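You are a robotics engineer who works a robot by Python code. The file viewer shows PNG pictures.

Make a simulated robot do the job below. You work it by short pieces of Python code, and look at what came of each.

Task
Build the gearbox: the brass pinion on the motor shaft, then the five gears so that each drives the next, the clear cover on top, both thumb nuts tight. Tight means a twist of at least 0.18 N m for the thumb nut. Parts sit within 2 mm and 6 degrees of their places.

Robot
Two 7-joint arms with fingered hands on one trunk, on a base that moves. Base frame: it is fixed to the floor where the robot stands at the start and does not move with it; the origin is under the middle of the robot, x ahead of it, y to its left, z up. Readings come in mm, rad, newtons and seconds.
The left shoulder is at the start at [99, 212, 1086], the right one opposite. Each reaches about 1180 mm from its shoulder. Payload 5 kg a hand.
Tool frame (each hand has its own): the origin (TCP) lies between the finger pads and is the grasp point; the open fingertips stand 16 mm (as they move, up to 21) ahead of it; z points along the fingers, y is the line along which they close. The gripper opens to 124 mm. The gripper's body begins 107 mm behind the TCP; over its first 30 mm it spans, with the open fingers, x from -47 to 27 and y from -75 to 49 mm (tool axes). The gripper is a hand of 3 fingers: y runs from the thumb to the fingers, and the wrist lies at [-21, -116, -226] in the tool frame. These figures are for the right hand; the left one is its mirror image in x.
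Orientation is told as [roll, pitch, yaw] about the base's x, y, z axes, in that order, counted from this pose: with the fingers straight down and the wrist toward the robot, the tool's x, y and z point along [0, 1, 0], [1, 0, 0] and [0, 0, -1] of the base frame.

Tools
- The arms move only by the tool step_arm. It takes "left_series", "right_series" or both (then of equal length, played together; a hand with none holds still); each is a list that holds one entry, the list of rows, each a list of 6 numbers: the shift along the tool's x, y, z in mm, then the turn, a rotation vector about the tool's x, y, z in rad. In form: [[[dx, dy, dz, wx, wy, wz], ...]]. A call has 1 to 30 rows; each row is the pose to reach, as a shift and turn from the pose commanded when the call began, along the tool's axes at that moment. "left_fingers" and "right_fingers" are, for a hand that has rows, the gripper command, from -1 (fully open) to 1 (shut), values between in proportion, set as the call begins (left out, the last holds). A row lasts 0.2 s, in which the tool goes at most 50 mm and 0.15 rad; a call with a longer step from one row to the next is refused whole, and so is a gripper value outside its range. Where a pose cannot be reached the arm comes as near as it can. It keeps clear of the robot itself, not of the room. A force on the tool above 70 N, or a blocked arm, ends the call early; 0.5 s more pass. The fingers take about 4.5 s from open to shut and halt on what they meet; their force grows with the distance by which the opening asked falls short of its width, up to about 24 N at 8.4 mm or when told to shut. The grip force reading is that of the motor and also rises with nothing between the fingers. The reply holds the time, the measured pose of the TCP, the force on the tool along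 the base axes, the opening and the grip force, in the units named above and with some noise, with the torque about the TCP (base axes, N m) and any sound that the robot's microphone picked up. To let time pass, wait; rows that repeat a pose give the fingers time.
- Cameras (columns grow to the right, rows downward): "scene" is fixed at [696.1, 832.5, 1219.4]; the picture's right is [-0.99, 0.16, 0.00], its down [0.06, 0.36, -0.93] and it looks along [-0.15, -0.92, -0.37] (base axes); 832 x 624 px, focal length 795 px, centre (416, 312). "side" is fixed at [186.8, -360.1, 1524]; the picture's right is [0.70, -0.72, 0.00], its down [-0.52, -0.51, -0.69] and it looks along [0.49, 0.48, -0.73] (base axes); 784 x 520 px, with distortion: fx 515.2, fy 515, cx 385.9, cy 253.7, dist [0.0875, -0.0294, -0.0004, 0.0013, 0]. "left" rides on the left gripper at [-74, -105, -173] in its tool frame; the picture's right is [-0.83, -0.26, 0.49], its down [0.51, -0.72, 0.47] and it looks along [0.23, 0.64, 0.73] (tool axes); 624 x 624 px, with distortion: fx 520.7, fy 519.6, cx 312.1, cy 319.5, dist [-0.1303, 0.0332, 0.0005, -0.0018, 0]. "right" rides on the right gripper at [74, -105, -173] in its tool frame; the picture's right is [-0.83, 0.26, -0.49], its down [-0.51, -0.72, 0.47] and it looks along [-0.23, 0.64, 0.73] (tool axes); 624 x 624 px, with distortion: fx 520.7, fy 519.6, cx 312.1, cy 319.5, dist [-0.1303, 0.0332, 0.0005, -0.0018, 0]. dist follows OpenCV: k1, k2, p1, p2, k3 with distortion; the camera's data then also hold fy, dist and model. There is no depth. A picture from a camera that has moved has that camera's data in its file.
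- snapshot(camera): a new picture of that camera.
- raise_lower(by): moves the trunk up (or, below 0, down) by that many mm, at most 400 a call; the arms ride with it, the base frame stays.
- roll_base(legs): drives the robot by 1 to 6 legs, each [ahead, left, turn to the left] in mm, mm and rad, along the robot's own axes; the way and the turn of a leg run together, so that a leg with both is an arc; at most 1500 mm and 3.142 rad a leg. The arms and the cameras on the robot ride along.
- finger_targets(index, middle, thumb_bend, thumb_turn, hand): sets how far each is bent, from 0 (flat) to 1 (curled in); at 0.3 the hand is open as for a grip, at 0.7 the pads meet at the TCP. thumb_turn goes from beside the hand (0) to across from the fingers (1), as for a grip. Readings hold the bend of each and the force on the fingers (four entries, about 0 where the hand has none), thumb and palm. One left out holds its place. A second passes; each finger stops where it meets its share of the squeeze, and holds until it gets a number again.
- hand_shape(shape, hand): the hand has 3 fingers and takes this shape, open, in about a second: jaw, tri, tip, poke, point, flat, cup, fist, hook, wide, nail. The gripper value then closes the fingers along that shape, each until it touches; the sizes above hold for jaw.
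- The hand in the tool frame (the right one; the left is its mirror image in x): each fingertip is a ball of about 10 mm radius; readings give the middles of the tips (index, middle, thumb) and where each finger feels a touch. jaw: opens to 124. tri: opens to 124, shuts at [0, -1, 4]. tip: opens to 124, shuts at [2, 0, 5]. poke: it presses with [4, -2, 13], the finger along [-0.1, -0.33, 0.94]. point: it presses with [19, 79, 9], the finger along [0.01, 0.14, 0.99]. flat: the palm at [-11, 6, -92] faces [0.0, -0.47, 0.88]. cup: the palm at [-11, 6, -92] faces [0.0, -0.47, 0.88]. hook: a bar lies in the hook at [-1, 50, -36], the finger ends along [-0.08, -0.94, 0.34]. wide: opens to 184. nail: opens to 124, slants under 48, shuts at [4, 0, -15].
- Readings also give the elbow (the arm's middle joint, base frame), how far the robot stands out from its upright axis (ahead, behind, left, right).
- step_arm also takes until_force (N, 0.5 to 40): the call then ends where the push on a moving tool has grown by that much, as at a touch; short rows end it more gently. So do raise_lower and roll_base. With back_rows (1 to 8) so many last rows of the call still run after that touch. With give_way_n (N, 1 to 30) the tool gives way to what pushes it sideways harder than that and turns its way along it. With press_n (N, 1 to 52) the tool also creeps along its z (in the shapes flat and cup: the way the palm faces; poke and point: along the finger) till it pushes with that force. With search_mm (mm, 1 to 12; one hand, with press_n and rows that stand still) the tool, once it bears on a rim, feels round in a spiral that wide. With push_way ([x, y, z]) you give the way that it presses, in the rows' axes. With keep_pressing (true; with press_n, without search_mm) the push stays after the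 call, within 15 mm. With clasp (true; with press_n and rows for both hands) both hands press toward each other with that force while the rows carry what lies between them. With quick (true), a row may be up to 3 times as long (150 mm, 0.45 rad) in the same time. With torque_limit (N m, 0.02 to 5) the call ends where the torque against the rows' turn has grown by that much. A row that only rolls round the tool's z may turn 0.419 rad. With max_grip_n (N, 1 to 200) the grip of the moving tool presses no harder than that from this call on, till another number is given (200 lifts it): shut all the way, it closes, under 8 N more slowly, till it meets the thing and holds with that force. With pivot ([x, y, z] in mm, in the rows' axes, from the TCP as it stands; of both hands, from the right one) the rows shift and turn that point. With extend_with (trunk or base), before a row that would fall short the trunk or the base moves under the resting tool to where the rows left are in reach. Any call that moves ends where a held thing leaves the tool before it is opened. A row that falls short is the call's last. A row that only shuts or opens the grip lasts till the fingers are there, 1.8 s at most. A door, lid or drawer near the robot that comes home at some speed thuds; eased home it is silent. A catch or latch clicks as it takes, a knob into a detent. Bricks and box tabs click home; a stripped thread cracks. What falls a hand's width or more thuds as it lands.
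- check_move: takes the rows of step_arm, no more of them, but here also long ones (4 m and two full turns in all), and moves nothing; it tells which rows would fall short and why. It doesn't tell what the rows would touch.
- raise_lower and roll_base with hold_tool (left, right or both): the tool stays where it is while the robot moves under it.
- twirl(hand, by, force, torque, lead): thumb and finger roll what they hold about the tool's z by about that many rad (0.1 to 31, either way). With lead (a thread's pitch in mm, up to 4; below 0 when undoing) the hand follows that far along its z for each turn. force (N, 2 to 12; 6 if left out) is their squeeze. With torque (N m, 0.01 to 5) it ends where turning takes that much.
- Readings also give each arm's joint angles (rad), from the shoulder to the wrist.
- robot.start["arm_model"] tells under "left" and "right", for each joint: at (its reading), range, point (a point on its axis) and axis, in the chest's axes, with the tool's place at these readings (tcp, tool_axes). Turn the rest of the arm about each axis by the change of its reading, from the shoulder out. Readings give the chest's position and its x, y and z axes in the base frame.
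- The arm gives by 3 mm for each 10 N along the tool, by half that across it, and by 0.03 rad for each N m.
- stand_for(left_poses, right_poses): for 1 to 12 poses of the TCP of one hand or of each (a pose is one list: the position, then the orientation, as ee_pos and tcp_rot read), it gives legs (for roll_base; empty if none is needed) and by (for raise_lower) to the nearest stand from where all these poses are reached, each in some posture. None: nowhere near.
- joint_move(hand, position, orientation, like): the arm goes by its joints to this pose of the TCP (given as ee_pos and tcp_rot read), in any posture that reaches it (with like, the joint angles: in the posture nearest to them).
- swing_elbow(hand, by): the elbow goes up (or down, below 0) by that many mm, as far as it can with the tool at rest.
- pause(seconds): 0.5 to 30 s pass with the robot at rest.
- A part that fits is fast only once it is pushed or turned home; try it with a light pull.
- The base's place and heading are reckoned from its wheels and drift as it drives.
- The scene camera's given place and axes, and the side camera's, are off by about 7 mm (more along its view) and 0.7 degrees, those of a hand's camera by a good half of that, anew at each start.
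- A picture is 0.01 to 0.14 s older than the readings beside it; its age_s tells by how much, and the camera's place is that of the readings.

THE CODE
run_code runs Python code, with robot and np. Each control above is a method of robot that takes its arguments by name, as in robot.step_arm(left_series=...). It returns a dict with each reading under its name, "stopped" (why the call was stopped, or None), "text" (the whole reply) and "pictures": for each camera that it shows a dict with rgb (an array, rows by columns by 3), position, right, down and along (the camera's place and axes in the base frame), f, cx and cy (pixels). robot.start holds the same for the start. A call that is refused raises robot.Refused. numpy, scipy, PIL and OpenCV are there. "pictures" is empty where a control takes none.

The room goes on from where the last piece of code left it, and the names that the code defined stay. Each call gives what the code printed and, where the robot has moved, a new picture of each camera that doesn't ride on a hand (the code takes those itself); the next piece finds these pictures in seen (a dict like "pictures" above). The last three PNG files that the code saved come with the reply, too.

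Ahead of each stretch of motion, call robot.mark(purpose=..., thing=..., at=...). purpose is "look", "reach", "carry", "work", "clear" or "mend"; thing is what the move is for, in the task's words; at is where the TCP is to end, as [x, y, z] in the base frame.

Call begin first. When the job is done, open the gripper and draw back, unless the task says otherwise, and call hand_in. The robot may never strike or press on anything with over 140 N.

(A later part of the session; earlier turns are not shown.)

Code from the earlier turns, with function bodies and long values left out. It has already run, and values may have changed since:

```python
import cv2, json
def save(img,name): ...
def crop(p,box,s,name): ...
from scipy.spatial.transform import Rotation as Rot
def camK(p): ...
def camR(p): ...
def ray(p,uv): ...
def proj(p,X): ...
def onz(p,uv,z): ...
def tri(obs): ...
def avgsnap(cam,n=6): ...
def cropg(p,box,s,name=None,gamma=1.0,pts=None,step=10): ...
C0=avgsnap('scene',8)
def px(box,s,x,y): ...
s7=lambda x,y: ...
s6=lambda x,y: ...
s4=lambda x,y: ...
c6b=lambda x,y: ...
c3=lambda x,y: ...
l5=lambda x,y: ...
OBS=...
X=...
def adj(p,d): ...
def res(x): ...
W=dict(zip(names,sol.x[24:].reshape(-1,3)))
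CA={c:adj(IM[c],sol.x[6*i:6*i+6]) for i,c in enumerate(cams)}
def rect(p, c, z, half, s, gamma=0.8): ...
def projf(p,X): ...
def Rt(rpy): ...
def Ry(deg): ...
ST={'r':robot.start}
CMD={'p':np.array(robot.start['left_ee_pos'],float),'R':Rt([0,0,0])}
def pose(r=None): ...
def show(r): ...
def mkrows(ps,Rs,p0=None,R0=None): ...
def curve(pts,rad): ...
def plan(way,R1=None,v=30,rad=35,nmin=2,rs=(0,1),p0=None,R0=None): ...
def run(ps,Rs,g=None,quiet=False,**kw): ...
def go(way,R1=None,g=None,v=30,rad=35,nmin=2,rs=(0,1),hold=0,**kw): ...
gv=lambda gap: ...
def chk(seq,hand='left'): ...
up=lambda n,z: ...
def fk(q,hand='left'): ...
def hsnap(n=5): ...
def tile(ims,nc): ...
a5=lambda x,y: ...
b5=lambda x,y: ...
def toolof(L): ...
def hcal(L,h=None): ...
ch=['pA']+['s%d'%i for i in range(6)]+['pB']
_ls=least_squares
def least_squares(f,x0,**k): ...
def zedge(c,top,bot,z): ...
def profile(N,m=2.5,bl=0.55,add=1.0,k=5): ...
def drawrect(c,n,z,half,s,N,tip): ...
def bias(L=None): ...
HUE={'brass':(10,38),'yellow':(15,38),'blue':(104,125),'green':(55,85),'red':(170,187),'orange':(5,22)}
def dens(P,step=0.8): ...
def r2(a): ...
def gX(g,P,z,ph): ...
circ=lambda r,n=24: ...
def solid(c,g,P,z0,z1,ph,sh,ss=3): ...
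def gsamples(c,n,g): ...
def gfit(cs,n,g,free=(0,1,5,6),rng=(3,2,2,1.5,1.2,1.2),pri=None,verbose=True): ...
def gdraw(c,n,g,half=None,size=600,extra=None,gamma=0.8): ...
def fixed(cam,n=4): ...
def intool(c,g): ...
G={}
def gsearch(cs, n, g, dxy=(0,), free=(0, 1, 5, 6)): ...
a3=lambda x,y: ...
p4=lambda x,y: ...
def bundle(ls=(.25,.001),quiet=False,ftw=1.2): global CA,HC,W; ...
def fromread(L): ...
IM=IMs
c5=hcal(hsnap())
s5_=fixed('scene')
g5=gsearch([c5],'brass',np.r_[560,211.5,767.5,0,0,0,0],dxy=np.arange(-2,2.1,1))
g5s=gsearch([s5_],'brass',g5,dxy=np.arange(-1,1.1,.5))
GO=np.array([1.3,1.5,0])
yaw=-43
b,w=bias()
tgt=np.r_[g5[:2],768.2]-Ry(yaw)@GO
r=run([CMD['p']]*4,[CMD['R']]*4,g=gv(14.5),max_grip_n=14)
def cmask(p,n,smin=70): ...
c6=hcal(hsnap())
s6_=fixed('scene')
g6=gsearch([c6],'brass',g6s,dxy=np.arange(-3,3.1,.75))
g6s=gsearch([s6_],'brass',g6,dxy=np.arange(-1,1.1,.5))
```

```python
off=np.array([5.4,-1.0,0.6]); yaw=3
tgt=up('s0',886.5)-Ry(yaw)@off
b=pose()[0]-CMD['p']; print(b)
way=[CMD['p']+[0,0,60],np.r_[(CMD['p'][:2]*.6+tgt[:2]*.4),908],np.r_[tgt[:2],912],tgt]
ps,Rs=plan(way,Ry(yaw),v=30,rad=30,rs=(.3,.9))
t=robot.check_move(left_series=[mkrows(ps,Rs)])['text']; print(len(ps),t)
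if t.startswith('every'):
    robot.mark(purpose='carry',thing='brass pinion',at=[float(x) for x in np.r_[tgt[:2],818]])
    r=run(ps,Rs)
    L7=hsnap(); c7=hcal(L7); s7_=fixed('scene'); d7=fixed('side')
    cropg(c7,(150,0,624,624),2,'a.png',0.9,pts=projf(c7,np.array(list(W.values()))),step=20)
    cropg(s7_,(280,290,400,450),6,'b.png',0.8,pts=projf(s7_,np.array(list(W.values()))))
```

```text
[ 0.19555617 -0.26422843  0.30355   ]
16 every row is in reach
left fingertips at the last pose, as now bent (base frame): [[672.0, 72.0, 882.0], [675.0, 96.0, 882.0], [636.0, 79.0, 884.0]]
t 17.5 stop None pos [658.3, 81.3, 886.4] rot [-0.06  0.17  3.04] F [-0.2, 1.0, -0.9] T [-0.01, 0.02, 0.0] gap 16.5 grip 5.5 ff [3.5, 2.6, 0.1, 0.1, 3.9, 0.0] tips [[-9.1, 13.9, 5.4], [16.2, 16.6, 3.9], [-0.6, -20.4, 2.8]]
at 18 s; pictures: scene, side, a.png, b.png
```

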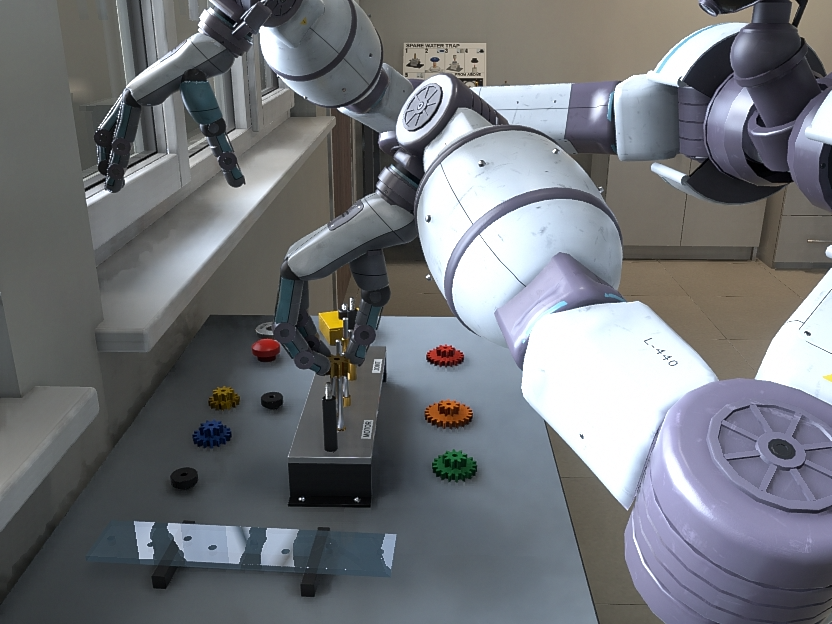

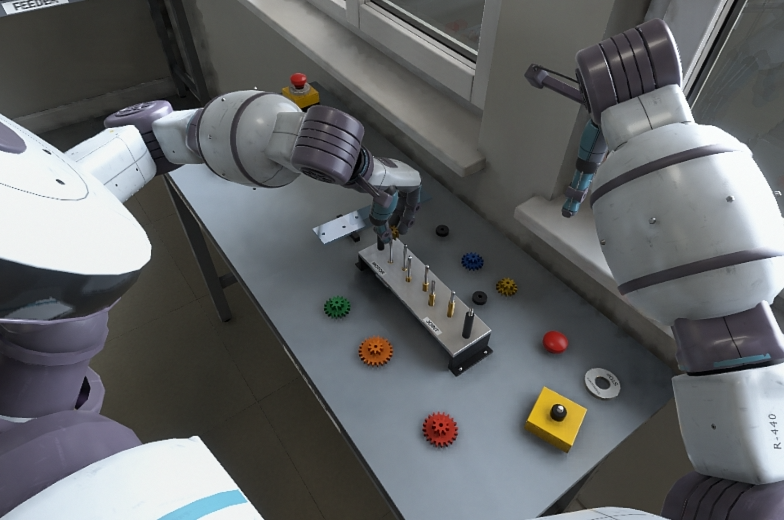

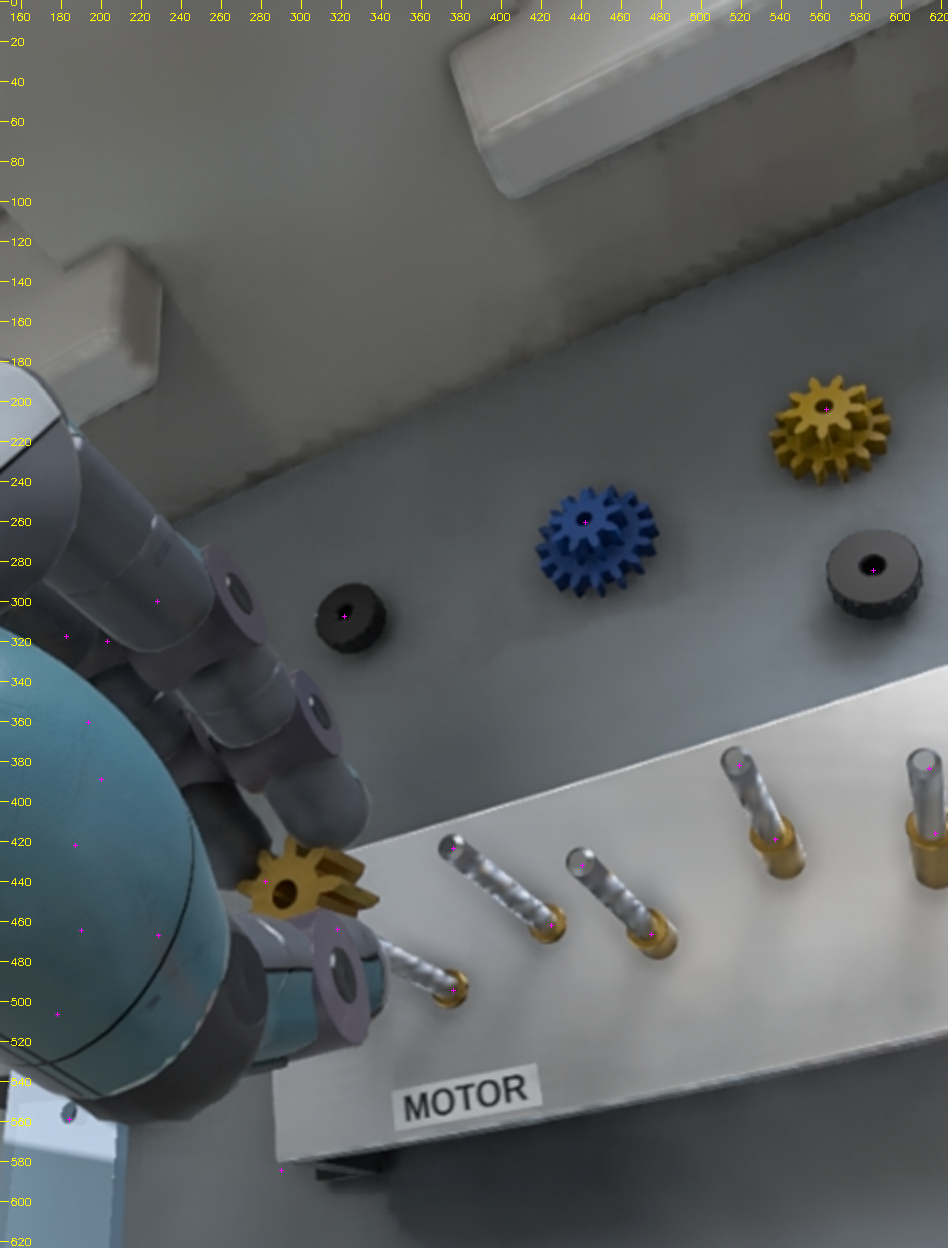

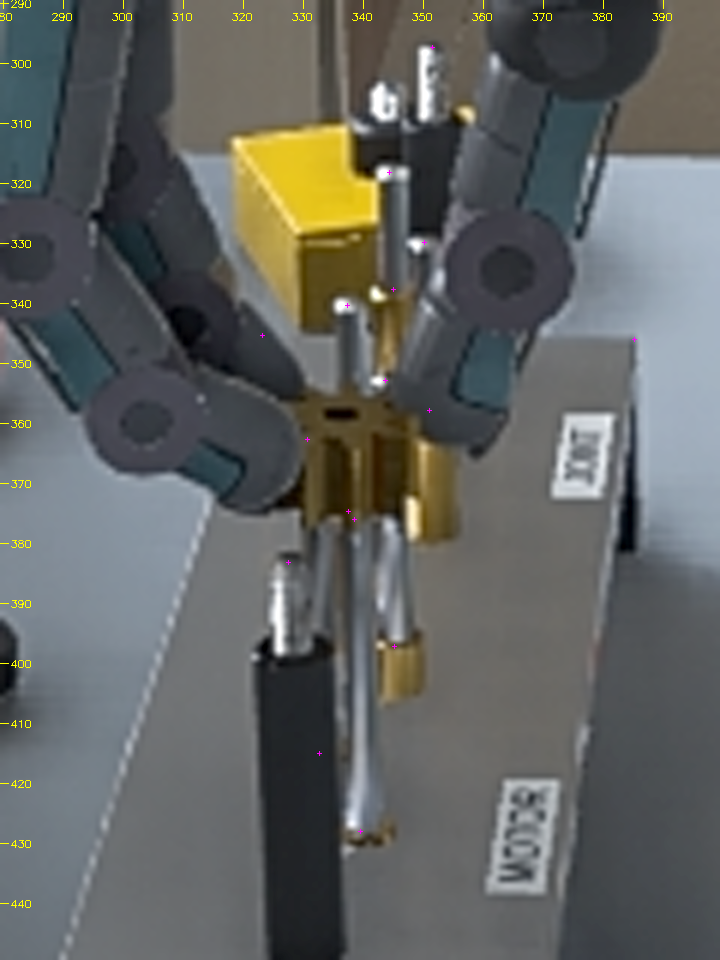

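```python
cropg(c7,(260,400,500,600),6,'a.png',0.9)
cropg(c7,(490,255,624,450),6,'b.png',0.8)
cropg(c7,(295,280,355,335),8,'c.png',0.5);
```

```text
at 18 s; pictures: a.png, b.png, c.png
```

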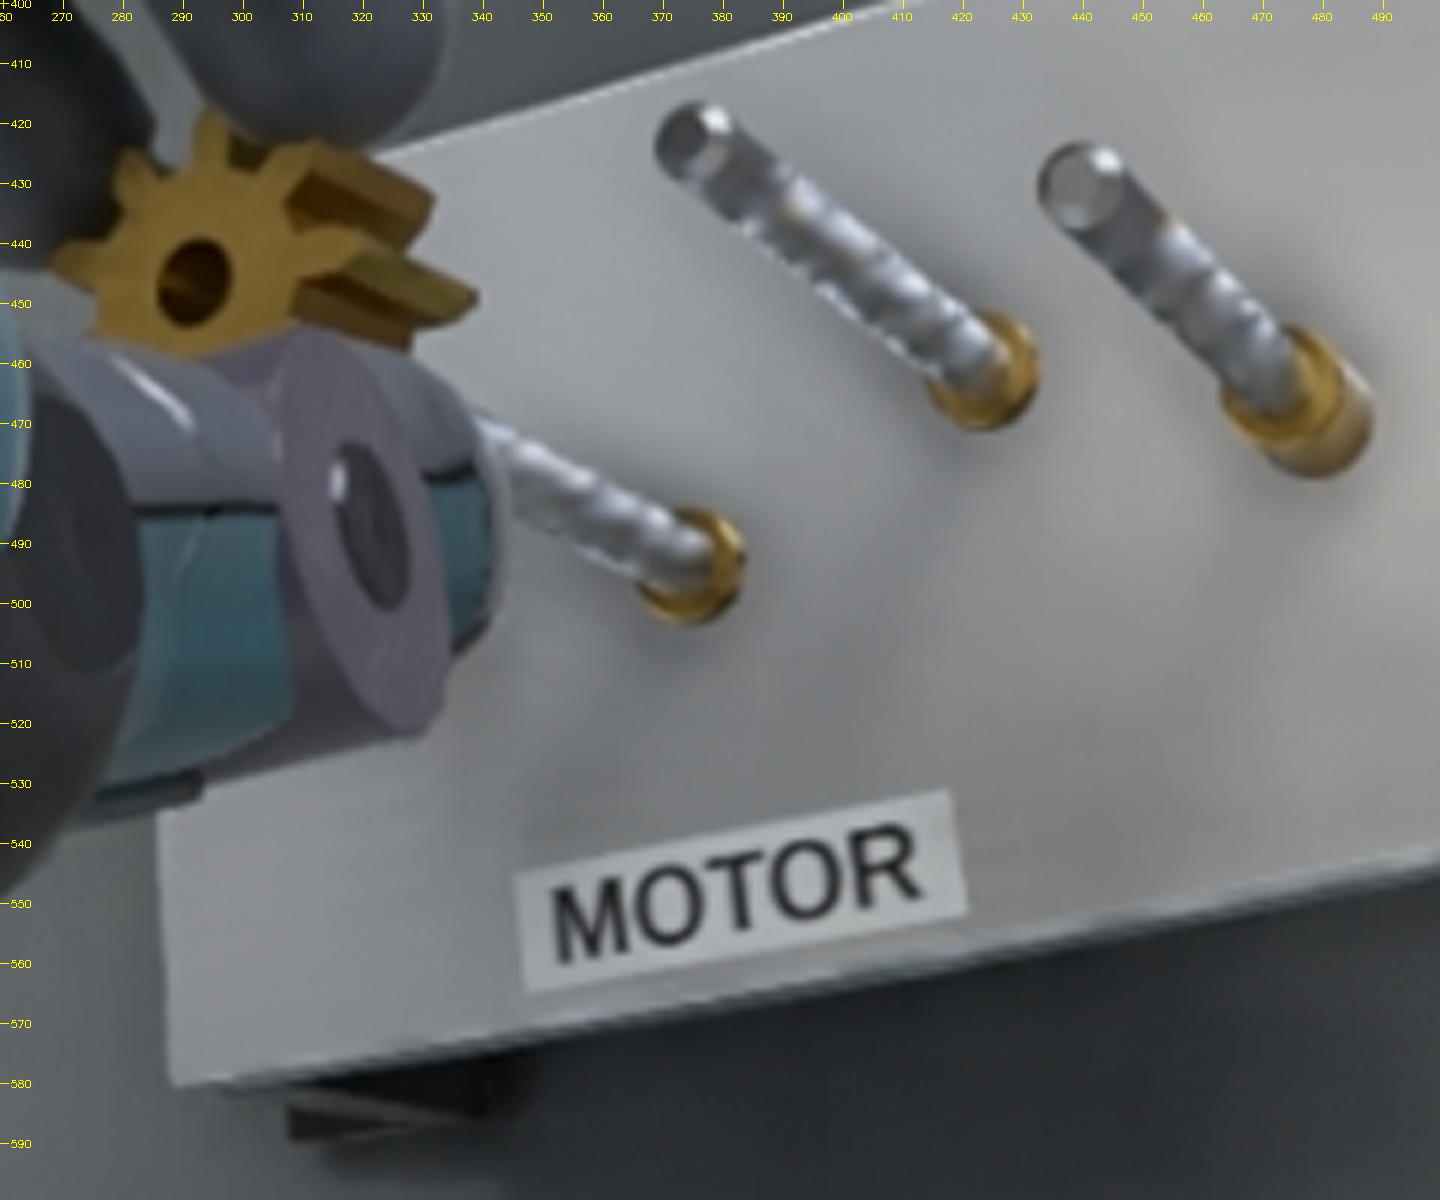

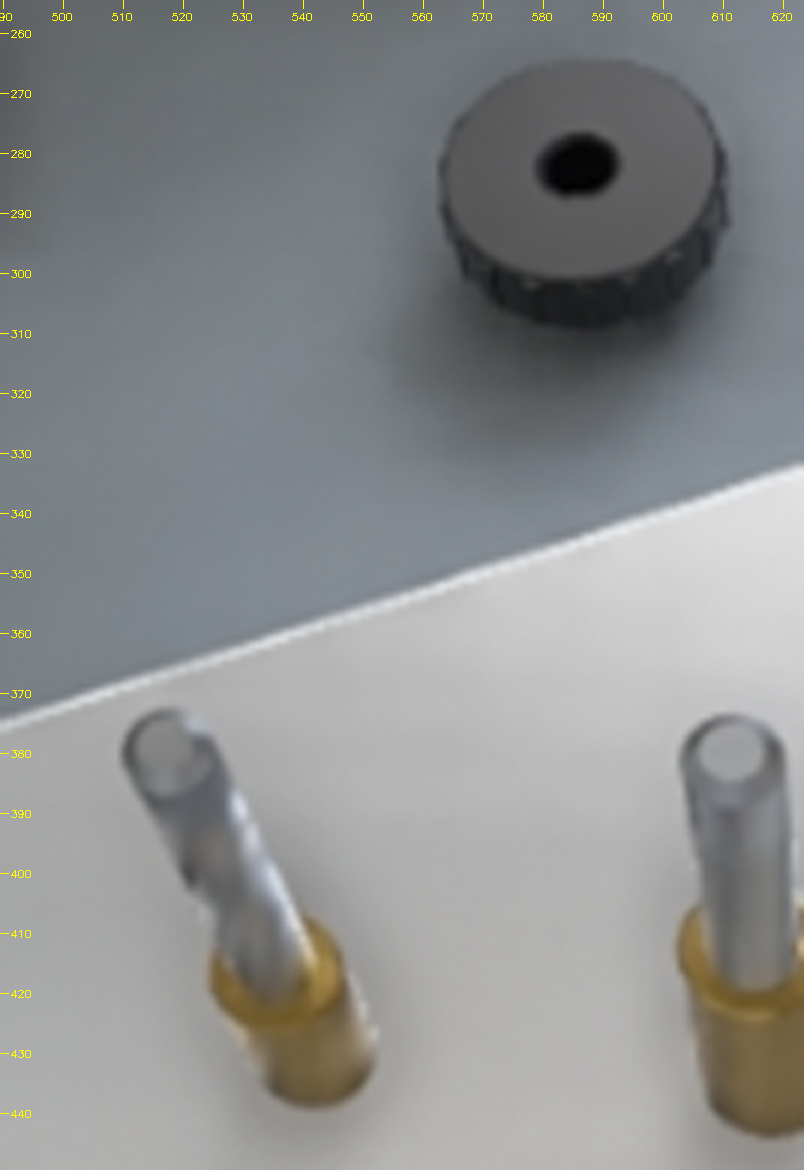

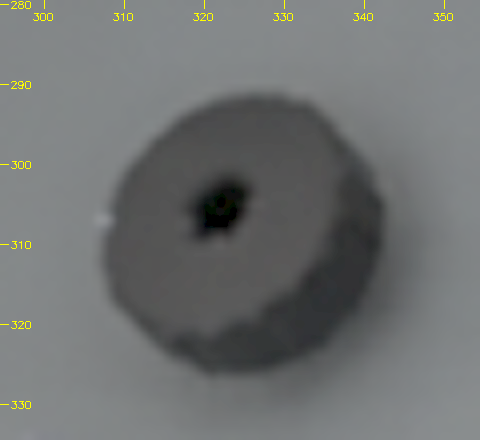

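```python
IM['L7']=L7
a=lambda x,y:px((260,400),6,x,y); b_=lambda x,y:px((490,255),6,x,y)
for n,uv in {'s1':a(687,138),'s2':a(1077,183),'s3':b_(164,747),'s4':b_(731,751),'b0':a(686,563),'b1':a(980,368),'b2':a(1283,386),'b3':b_(277,971),'b4':b_(747,957),'cA1':a(172,1083),'nut2':b_(579,164),'nut1':px((295,280),8,220,208)}.items(): OBS[n]['L7']=uv
for n in ['blue','yellow','red']:
    for k,c in [('L7',c7),('C0',CA['C0']),('S0',CA['S0'])]:
        if n=='red' and k=='L7': continue
        g=gsearch([c],n,np.r_[W[n],0,0,0,0],dxy=np.arange(-2,2.1,1)); print(k,OBS[n].get(k),projf(c,g[:3])); OBS[n][k]=tuple(projf(c,g[:3])[0])
        if n not in G: G[n]=g
OBS['s0'].pop('S0')
OBS['b0']['C0']=c6(363,857); OBS['b2']['C0']=c6(398,668); OBS['b4']['C0']=c6(430,433)
bundle((.6,.002))
for n in W:
    if n[0] in 'sbpn': print(n,W[n].round(2))
print([round(float(np.linalg.norm((W[a]-W[b])[:2])),2) for a,b in zip(ch,ch[1:])])
c7=CA['L7']; s7_.update({k:CA['C0'][k] for k in ['position','right','down','along']}); d7.update({k:CA['S0'][k] for k in ['position','right','down','along']})
g=gsearch([c7],'brass',np.r_[c7['t']+c7['Rt']@off,0,0,0,0],dxy=np.arange(-2,2.1,.7))
g7=gfit([c7,s7_,d7],'brass',g,free=(0,1,2,3,4,5)); print(intool(c7,g7))
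X=tri([(c7,a(195,281)),(s7_,px((280,290),6,339,412))]); print(X)
save(tile([gdraw(c,'brass',g7,extra=[W['s0']]) for c in [c7,s7_,d7]],3),'a.png')
```

```text
blue pos [801.14  -2.26 769.53] tilt [0. 0.] ph 16.5 1.7 n 539 med 0.19
L7 None [[441.37141533 258.76404367]]
blue pos [799.15  -2.02 769.53] tilt [0. 0.] ph 16.9 1.7 n 434 med 0.23
C0 (210.75, 424.4166666666667) [[210.60713625 424.4033041 ]]
blue pos [798.93  -1.9  769.53] tilt [0. 0.] ph 16.5 1.6 n 400 med 0.18
S0 (472.91666666666663, 256.25) [[472.81646566 256.33340068]]
yellow pos [792.66 -89.64 769.53] tilt [0. 0.] ph 27.0 9.9 n 468 med 0.2
L7 None [[561.53284391 202.46613323]]
yellow pos [790.85 -88.89 769.53] tilt [0. 0.] ph 26.7 9.3 n 368 med 0.22
C0 (222.75, 390.0833333333333) [[222.78196877 390.24888505]]
yellow pos [790.7  -89.03 769.53] tilt [0. 0.] ph 26.9 9.9 n 371 med 0.18
S0 (507.41666666666663, 282.25) [[507.26400377 282.38425272]]
red pos [ 489.2  -178.09  769.53] tilt [0. 0.] ph 16.3 10.0 n 450 med 0.26
C0 (445.0, 347.2) [[444.78129651 347.3083499 ]]
red pos [ 489.32 -178.21  769.53] tilt [0. 0.] ph 15.8 9.8 n 654 med 0.15
S0 (440.625, 424.625) [[440.42428578 424.45156428]]
Traceback (most recent call last):
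  File "code24", line 11, in <module>
    OBS['b0']['C0']=c6(363,857); OBS['b2']['C0']=c6(398,668); OBS['b4']['C0']=c6(430,433)
                    ~~^^^^^^^^^
TypeError: 'dict' object is not callable
at 18 s; pictures: none, as the robot has not moved
```

```python
q6=lambda x,y:px((280,285),6,x,y)
OBS['b0']['C0']=q6(363,857); OBS['b2']['C0']=q6(398,668); OBS['b4']['C0']=q6(430,433)
bundle((.6,.002))
for n in W:
    if n[0] in 'sbpn': print(n,W[n].round(2))
print([round(float(np.linalg.norm((W[a]-W[b])[:2])),2) for a,b in zip(ch,ch[1:])])
c7=CA['L7']; s7_.update({k:CA['C0'][k] for k in ['position','right','down','along']}); d7.update({k:CA['S0'][k] for k in ['position','right','down','along']})
g=gsearch([c7],'brass',np.r_[c7['t']+c7['Rt']@off,0,0,0,0],dxy=np.arange(-2,2.1,.7))
g7=gfit([c7,s7_,d7],'brass',g,free=(0,1,2,3,4,5)); print(intool(c7,g7))
X=tri([(c7,px((260,400),6,195,281)),(s7_,px((280,290),6,339,412))]); print(X)
save(tile([gdraw(c,'brass',g7,extra=[W['s0']]) for c in [c7,s7_,d7]],3),'a.png')
```

```text
S0 rms 0.25 []
C0 rms 0.29 [('s0', [1.1, -0.3])]
L0 rms 0.14 []
R0 rms 0.02 []
L1 rms 0.28 [('b3', [-0.3, -1.1])]
L2 rms 0.27 []
L7 rms 0.31 []
cost 71.3 HC [-3.5983e+00  2.8334e+00  2.3267e+00 -3.1000e-03  4.8000e-03  4.5000e-03] s0 [655.81  85.93 864.25] green [535.12 106.71 769.51]
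{'S0': [-3.06, 1.59, -1.65, -8.0, 4.6, -2.0], 'C0': [-0.86, 2.3, 3.06, -6.7, 3.3, 0.2], 'L0': [0.01, 0.11, 0.23, 0.1, -1.4, 0.5], 'R0': [1.91, -0.28, 0.28, -0.5, -3.3, -0.1], 'L1': [0.46, -0.16, 0.06, -0.9, -1.5, -0.7], 'L2': [-0.02, 0.17, -0.11, 2.0, 0.0, -0.5], 'L7': [-0.46, -0.06, -0.19, -0.3, 1.5, 1.1]}
pA [668.49 124.63 874.14]
pB [ 624.4  -117.54  874.13]
s0 [655.81  85.93 864.25]
s1 [661.02  55.29 864.24]
s2 [645.54  31.   864.23]
s3 [650.44  -4.93 864.25]
s4 [633.43 -33.96 864.26]
s5 [637.15 -72.4  864.26]
brass [555.48 205.5  767.02]
blue [799.97  -2.1  769.51]
nut1 [820.48  93.54 765.7 ]
nut2 [731.89 -71.02 765.7 ]
b0 [655.79  85.94 801.75]
b1 [661.02  55.29 801.27]
b2 [645.55  31.01 809.83]
b3 [650.44  -4.93 819.18]
b4 [633.42 -33.93 828.22]
b5 [637.15 -72.4  838.45]
[40.73, 31.08, 28.81, 36.25, 33.65, 38.61, 46.91]
brass pos [655.68  84.51 886.48] tilt [0. 0.] ph 18.5 0.0 n 123 med 0.17
brass pos [655.7   84.57 886.34] tilt [-1.5 -2.5] ph 18.0 0.0 n 291 med 0.23
(array([ 3.70872929, -3.53681827,  0.74277022]), array([ 0.02827916, -0.04431525, -0.99861727]))
(array([657.42086336,  86.08065068, 883.07809434]), [0.13197073857088867, 0.13197073857080105])
at 18 s; pictures: a.png
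```

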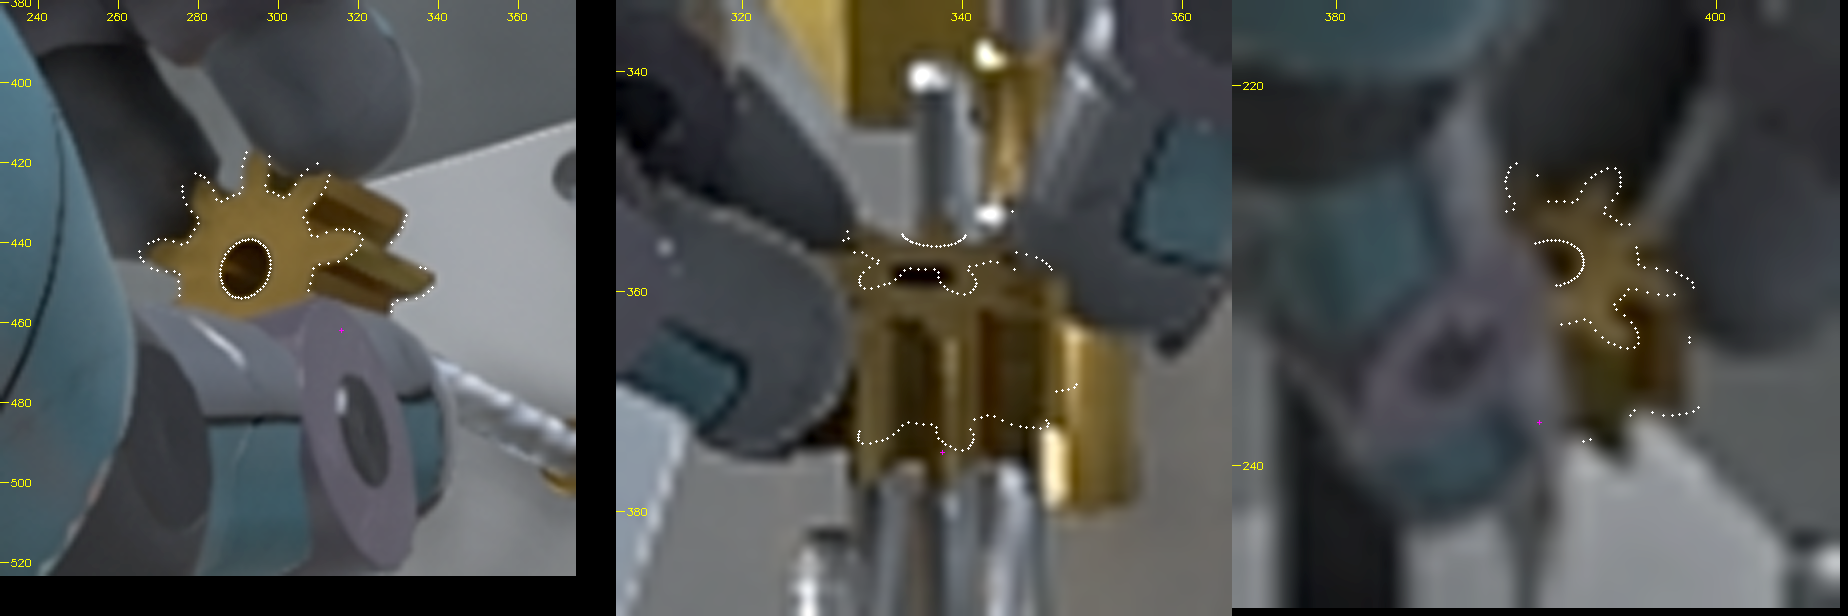

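```python
g=g7.copy(); g[:3]=X[0]; g[3:5]=0
g7=gfit([c7,s7_,d7],'brass',g,free=(0,1,2,3,4,5),rng=(2,1.5,1.2,1.2)); print(intool(c7,g7))
gb=gfit([c7,s7_],'brass',g,free=(0,1,2,3,4,5),rng=(2,1.5,1.2,1.2))
gc=gfit([c7],'brass',g,free=(0,1,2,3,4,5),rng=(2,1.5,1.2,1.2))
def gbot(n,g): return gX(g,np.zeros((1,2)),-16 if n=='brass' else -18,0)[0]
print(gbot('brass',g7)-W['s0'],gbot('brass',gb)-W['s0'], c7['t'],pose()[0], ST['r'].get('left_touch'))
save(tile([gdraw(c,'brass',g7,extra=[W['s0']]) for c in [c7,s7_,d7]],3),'a.png')
```

```text
brass pos [657.52  86.28 882.95] tilt [-2.5 -2. ] ph 17.8 0.0 n 429 med 0.24
(array([ 5.32570556, -1.62613331,  4.13852289]), array([ 0.04447752, -0.03459447, -0.99841122]))
brass pos [657.55  86.24 882.94] tilt [-2.3 -2.1] ph 17.7 0.0 n 330 med 0.23
brass pos [657.07  85.73 883.96] tilt [-1.8 -2.4] ph 17.4 0.0 n 141 med 0.17
[ 2.27034864 -0.33643196  2.72179955] [ 2.31410041 -0.33648534  2.71744851] [659.42828602  81.04315154 887.08016142] [658.3  81.3 886.4] [[-4.1, 8.8, 5.2], [9.2, 12.6, 5.2], [-1.1, -11.7, 5.3]]
at 18 s; pictures: a.png
```

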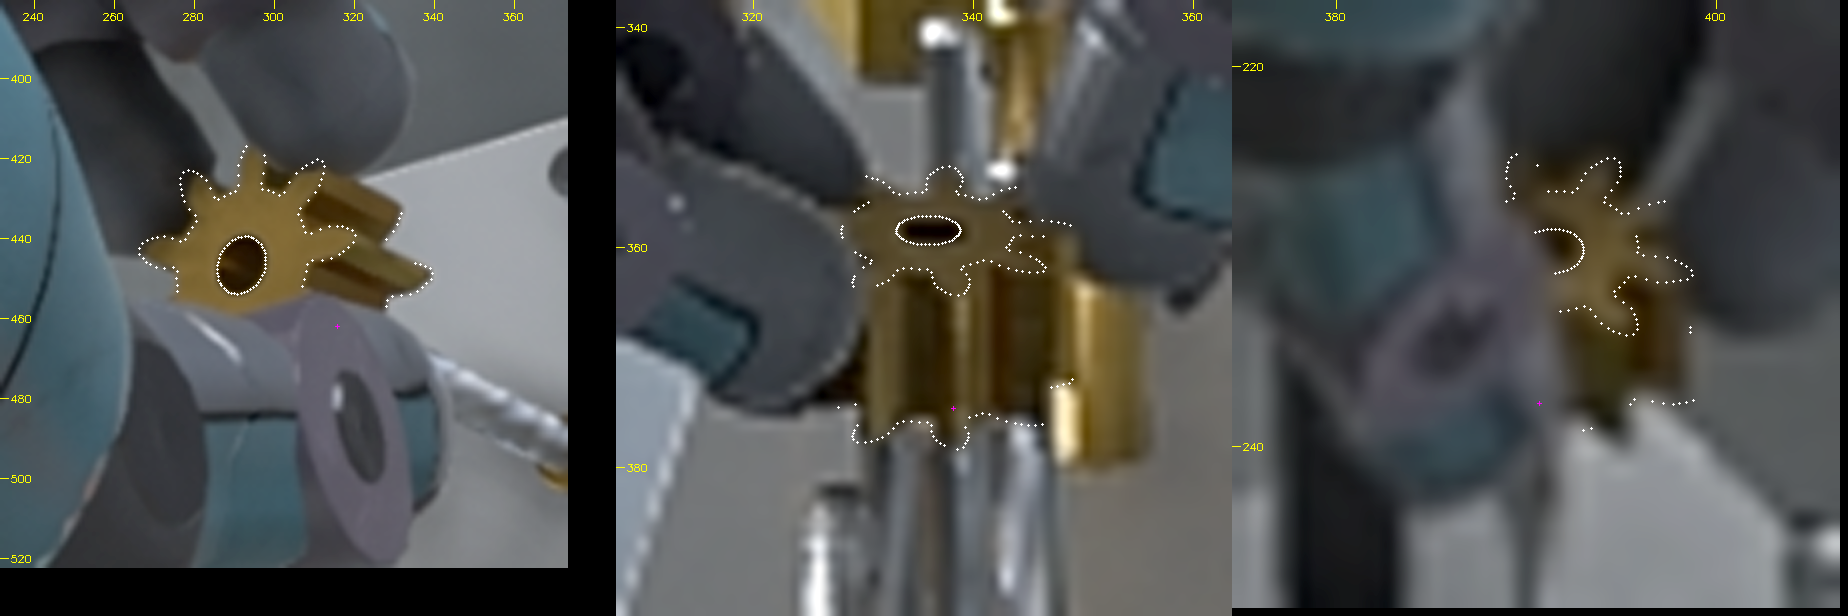

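```python
def corr(n,g,target,dyaw=0,k=1.0):
    # commanded pose that levels the part and brings its bottom centre over target (same height)
    B=gbot(n,g); Q=Rot.from_euler('z',np.radians(dyaw)).as_matrix()@Rot.from_rotvec([-g[3]*k,-g[4]*k,0]).as_matrix()
    p=np.r_[target[:2],B[2]]+Q@(CMD['p']-B); return p,Q@CMD['R']
p,R=corr('brass',g7,W['s0'],k=.8)
ps=[(p+CMD['p'])/2,p,p+[0,0,-.7],p+[0,0,-2],p+[0,0,-3.5],p+[0,0,-5],p+[0,0,-7],p+[0,0,-9],p+[0,0,-11]]
Rh=CMD['R']@Rot.from_rotvec(Rot.from_matrix(CMD['R'].T@R).as_rotvec()/2).as_matrix()
r=run(ps,[Rh]+[R]*8,until_force=3); print(r.get('left_touch'))
L8=hsnap(); c8=hcal(L8); s8=fixed('scene'); d8=fixed('side')
g=g7.copy(); g[:3]=np.r_[W['s0'][:2],g7[2]+c8['t'][2]-c7['t'][2]]; g[3:5]=0
g8=gfit([c8,s8,d8],'brass',g,free=(0,1,2,3,4,5)); print(intool(c8,g8),gbot('brass',g8)-W['s0'])
save(tile([gdraw(c,'brass',g8,extra=[W['s0']]) for c in [c8,s8,d8]],3),'a.png')
```

```text
t 19.9 stop None pos [655.6, 79.0, 876.4] rot [2.06 1.55 2.98] F [0.3, 0.6, -0.6] T [0.0, -0.05, 0.02] gap 15.7 grip 4.0 ff [4.3, 3.8, 0.1, 0.0, 5.5, 0.0] tips [[-8.5, 13.3, 5.1], [15.0, 16.9, 4.6], [-0.6, -20.4, 2.8]]
[[-4.0, 7.9, 5.1], [10.4, 13.1, 5.6], [-0.1, -11.0, 5.3]]
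brass pos [654.75  85.38 871.08] tilt [ 1.2 -0.2] ph 15.9 0.0 n 376 med 0.25
(array([ 5.36662748, -0.22431321,  4.62394832]), array([ 0.01396901, -0.0321832 , -0.99938436])) [-0.99078783 -0.21147651 -9.16461511]
at 20 s; pictures: scene, side, a.png
```

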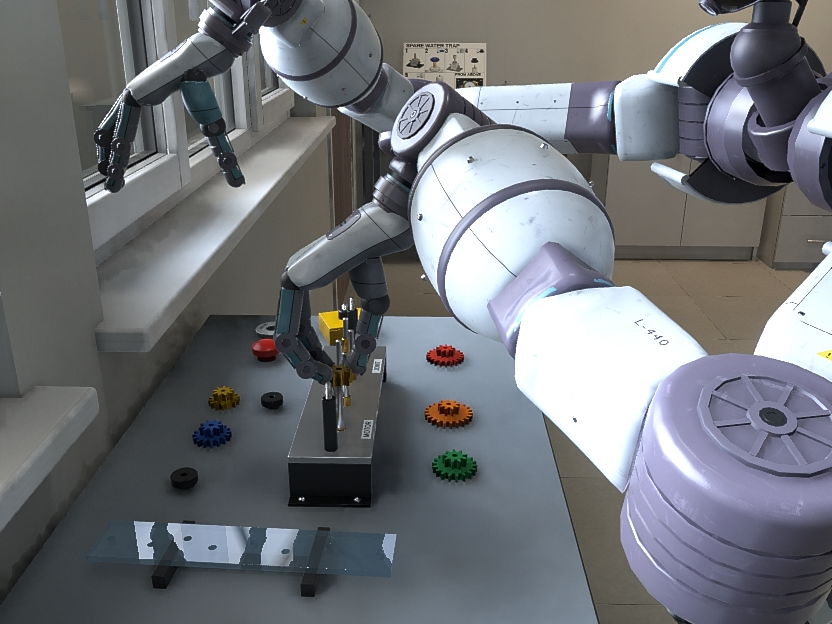

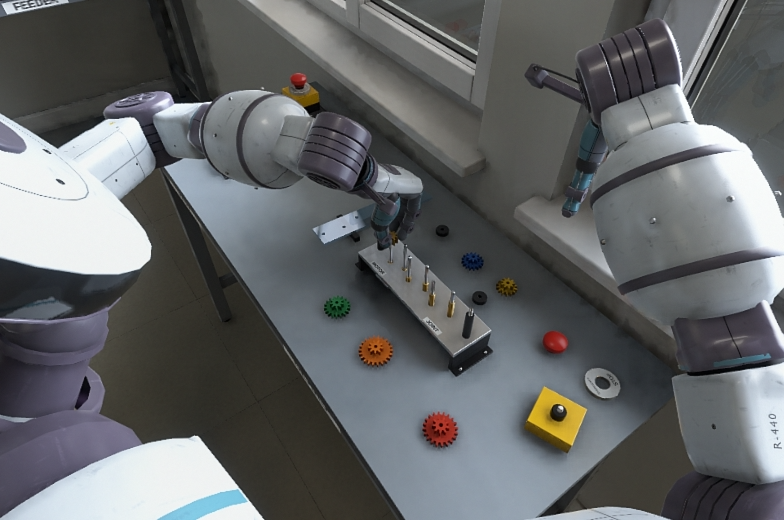

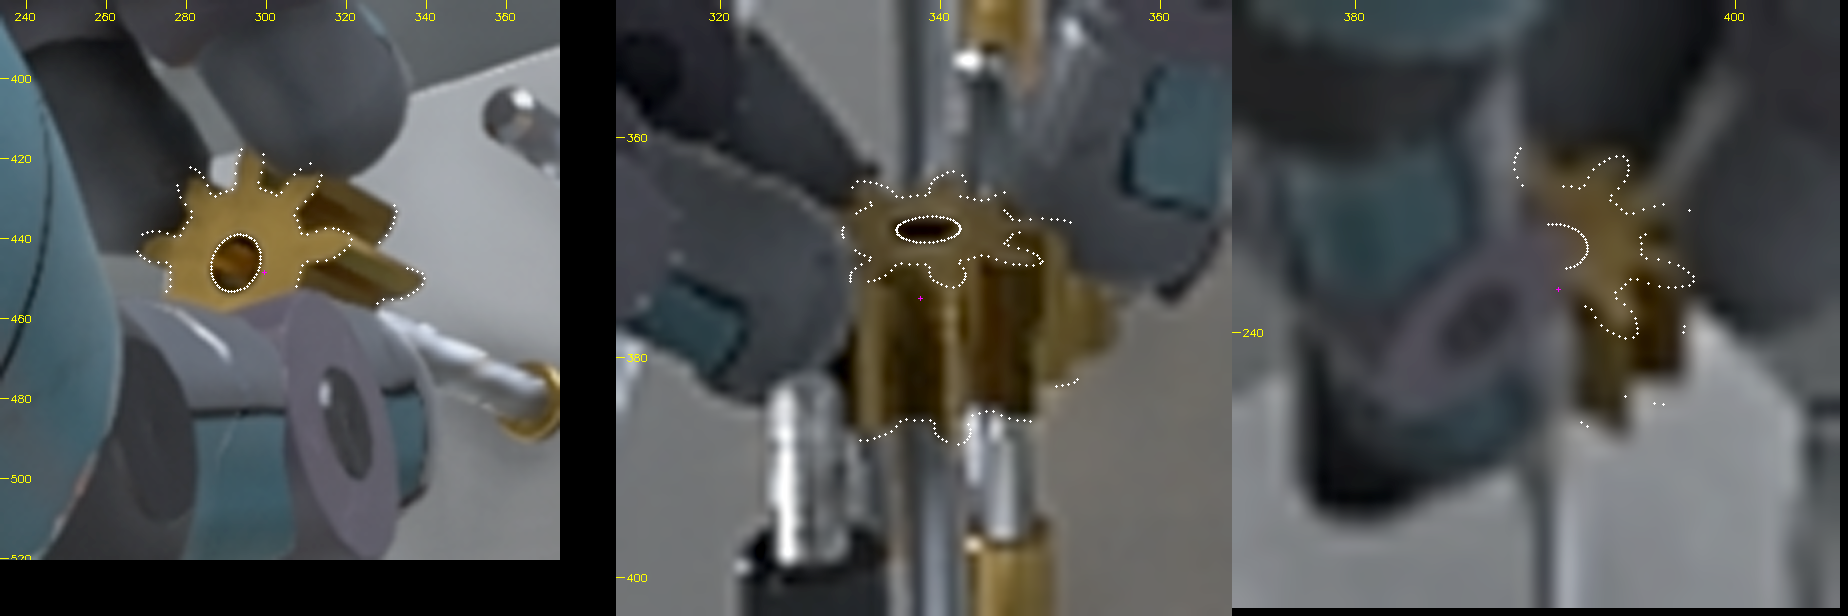

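```python
def down(d,f=4,step=4.5,slow=6,lat=(0,0),**k):
    zs=list(np.arange(step,d-slow,step)) if d>slow else []; z0=zs[-1] if zs else 0
    zs+=list(np.linspace(z0,d,int(np.ceil((d-z0)/1.6))+1)[1:])
    ps=[CMD['p']+[lat[0]*min(1,z/10),lat[1]*min(1,z/10),-z] for z in zs]
    return run(ps,[CMD['R']]*len(ps),until_force=f,**k)
r=down(57,f=5); print(r.get('left_touch')); print([l for l in r['text'].split('\n') if not l.startswith(('left_','right_'))])
def look3():
    L=hsnap(); return hcal(L),fixed('scene'),fixed('side')
c9,s9,d9=look3()
g=g8.copy(); g[:3]=np.r_[W['s0'][:2],max(817.5,g8[2]+c9['t'][2]-c8['t'][2])]; g[3:5]=0
g9=gfit([c9,d9],'brass',g,free=(2,5)); print(intool(c9,g9))
save(tile([gdraw(c,'brass',g9,extra=[W['s0'],W['s1'],W['b1']],half=h) for c,h in [(c9,100),(s9,40),(d9,25)]],3),'a.png')
```

```text
t 23.6 stop stopped in row 16 (left hand): the force on the tool changed by as much as was asked; the commanded pose now lies on the row's line, as far along as the tool got pos [655.3, 78.9, 823.3] rot [1.89 1.55 2.92] F [0.3, 0.5, 0.6] T [0.0, -0.02, -0.02] gap 15.4 grip 6.4 ff [4.3, 3.3, 0.1, 0.0, 5.0, 0.0] tips [[-9.6, 14.2, 5.0], [15.5, 16.6, 3.5], [-0.4, -19.9, 3.2]]
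[[-3.9, 8.9, 5.4], [10.2, 12.3, 6.6], [-0.3, -11.3, 6.3]]
['time_s: 23.6', "left joints allow a turn about the tool's z of: [4.363, -1.92]", 'trunk travel left (down, up): [-274.0, 289.0]', 'robot x, y, heading: [0.7, -0.6, 0.002]', 'stands out: [930.0, 297.0, 596.0, 593.0]', 'chest position: [83.3, 0.6, 1096.9]', 'chest axes: [[0.807, 0.0, -0.5906], [0.0, 1.0, 0.0], [0.5906, 0.0, 0.807]]', "stopped in row 16 (left hand): the force on the tool changed by as much as was asked; the commanded pose now lies on the row's line, as far along as the tool got"]
brass pos [655.81  85.93 817.26] tilt [0. 0.] ph 19.5 0.0 n 148 med 0.22
(array([6.02435877, 0.11197063, 6.74298996]), array([ 0.03561777, -0.02490484, -0.99905512]))
at 24 s; pictures: scene, side, a.png
```

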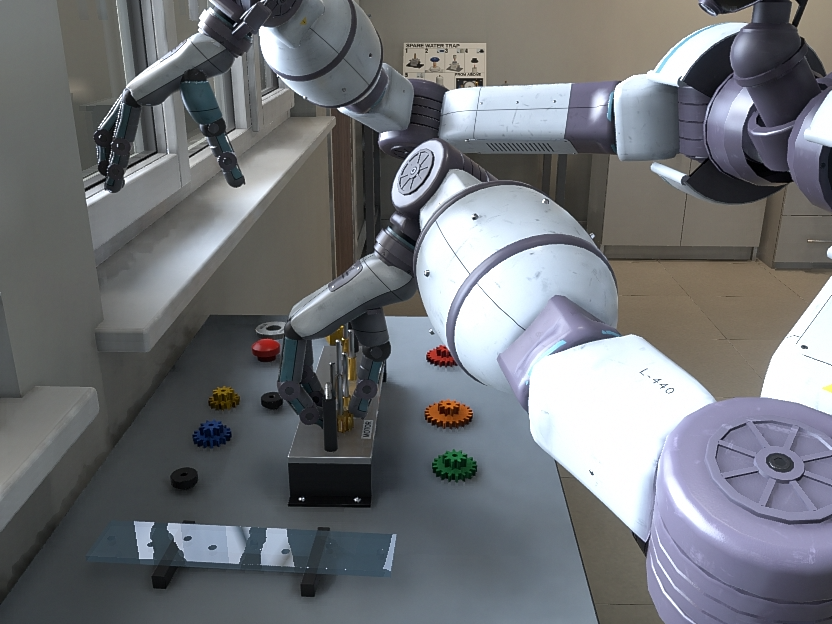

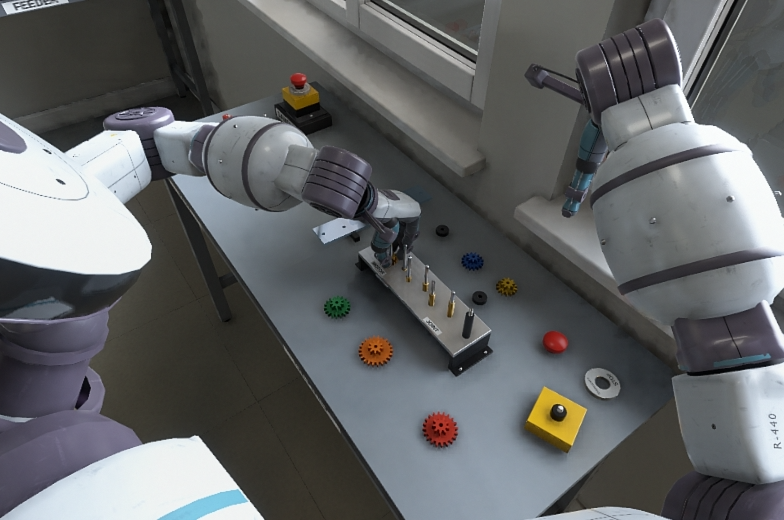

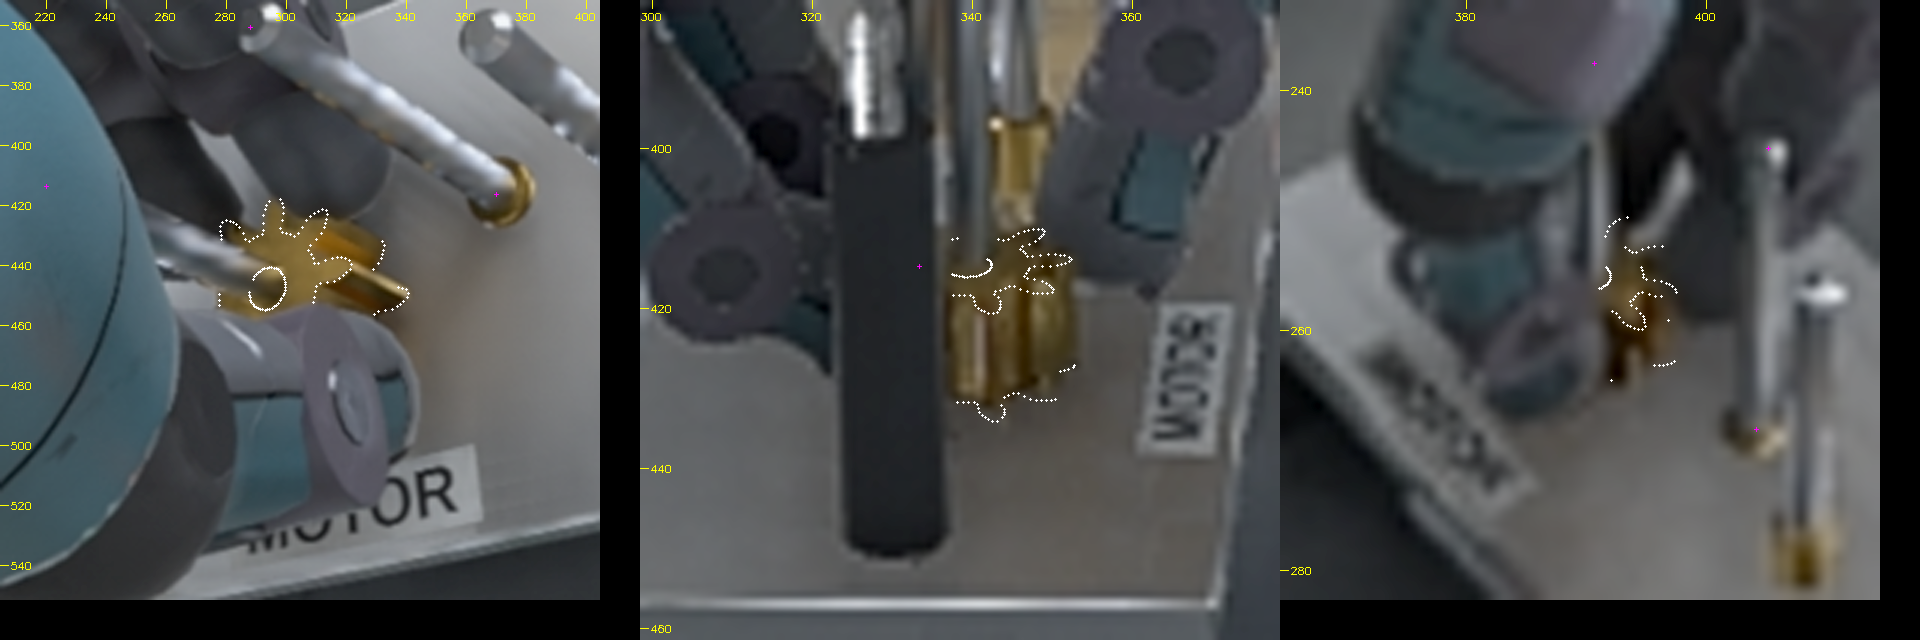

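```python
def pnp(c,pairs,sp=1.0,sr=0.003):
    Xs=np.array([W[n] if isinstance(n,str) else n for n,uv in pairs]); U=np.array([uv for n,uv in pairs])
    f=lambda x:np.r_[((projf(adj(c,x),Xs)-U)/0.4).ravel(),x[:3]/sp,x[3:]/sr]
    s=_ls(f,np.zeros(6),x_scale=[1,1,1,.003,.003,.003]); print('pnp',s.x[:3].round(2),(s.x[3:]*1000).round(1),(s.fun[:-6]*.4).round(1)); return adj(c,s.x)
for z in [816.5,817.5,818.5,819.5]:
    g=g9.copy(); g[2]=z; gfit([s9],'brass',g,free=(2,5),rng=(1.5,1.2,1.2))
cropg(c9,(240,240,624,520),4,'a.png',0.8,pts=projf(c9,np.array([W[k+str(i)] for k in 'sb' for i in range(6)])),step=20)
save(tile([cropg(s9,(320,395,370,440),14,None,0.6),cropg(C0,(320,395,370,440),14,None,0.6)],2),'b.png')
```

```text
brass pos [655.81  85.93 817.4 ] tilt [0. 0.] ph 20.3 0.0 n 74 med 0.27
brass pos [655.81  85.93 819.01] tilt [0. 0.] ph 11.6 0.0 n 88 med 0.22
brass pos [655.81  85.93 818.95] tilt [0. 0.] ph 11.9 0.0 n 87 med 0.2
brass pos [655.81  85.93 818.92] tilt [0. 0.] ph 13.7 0.0 n 95 med 0.24
at 24 s; pictures: a.png, b.png
```

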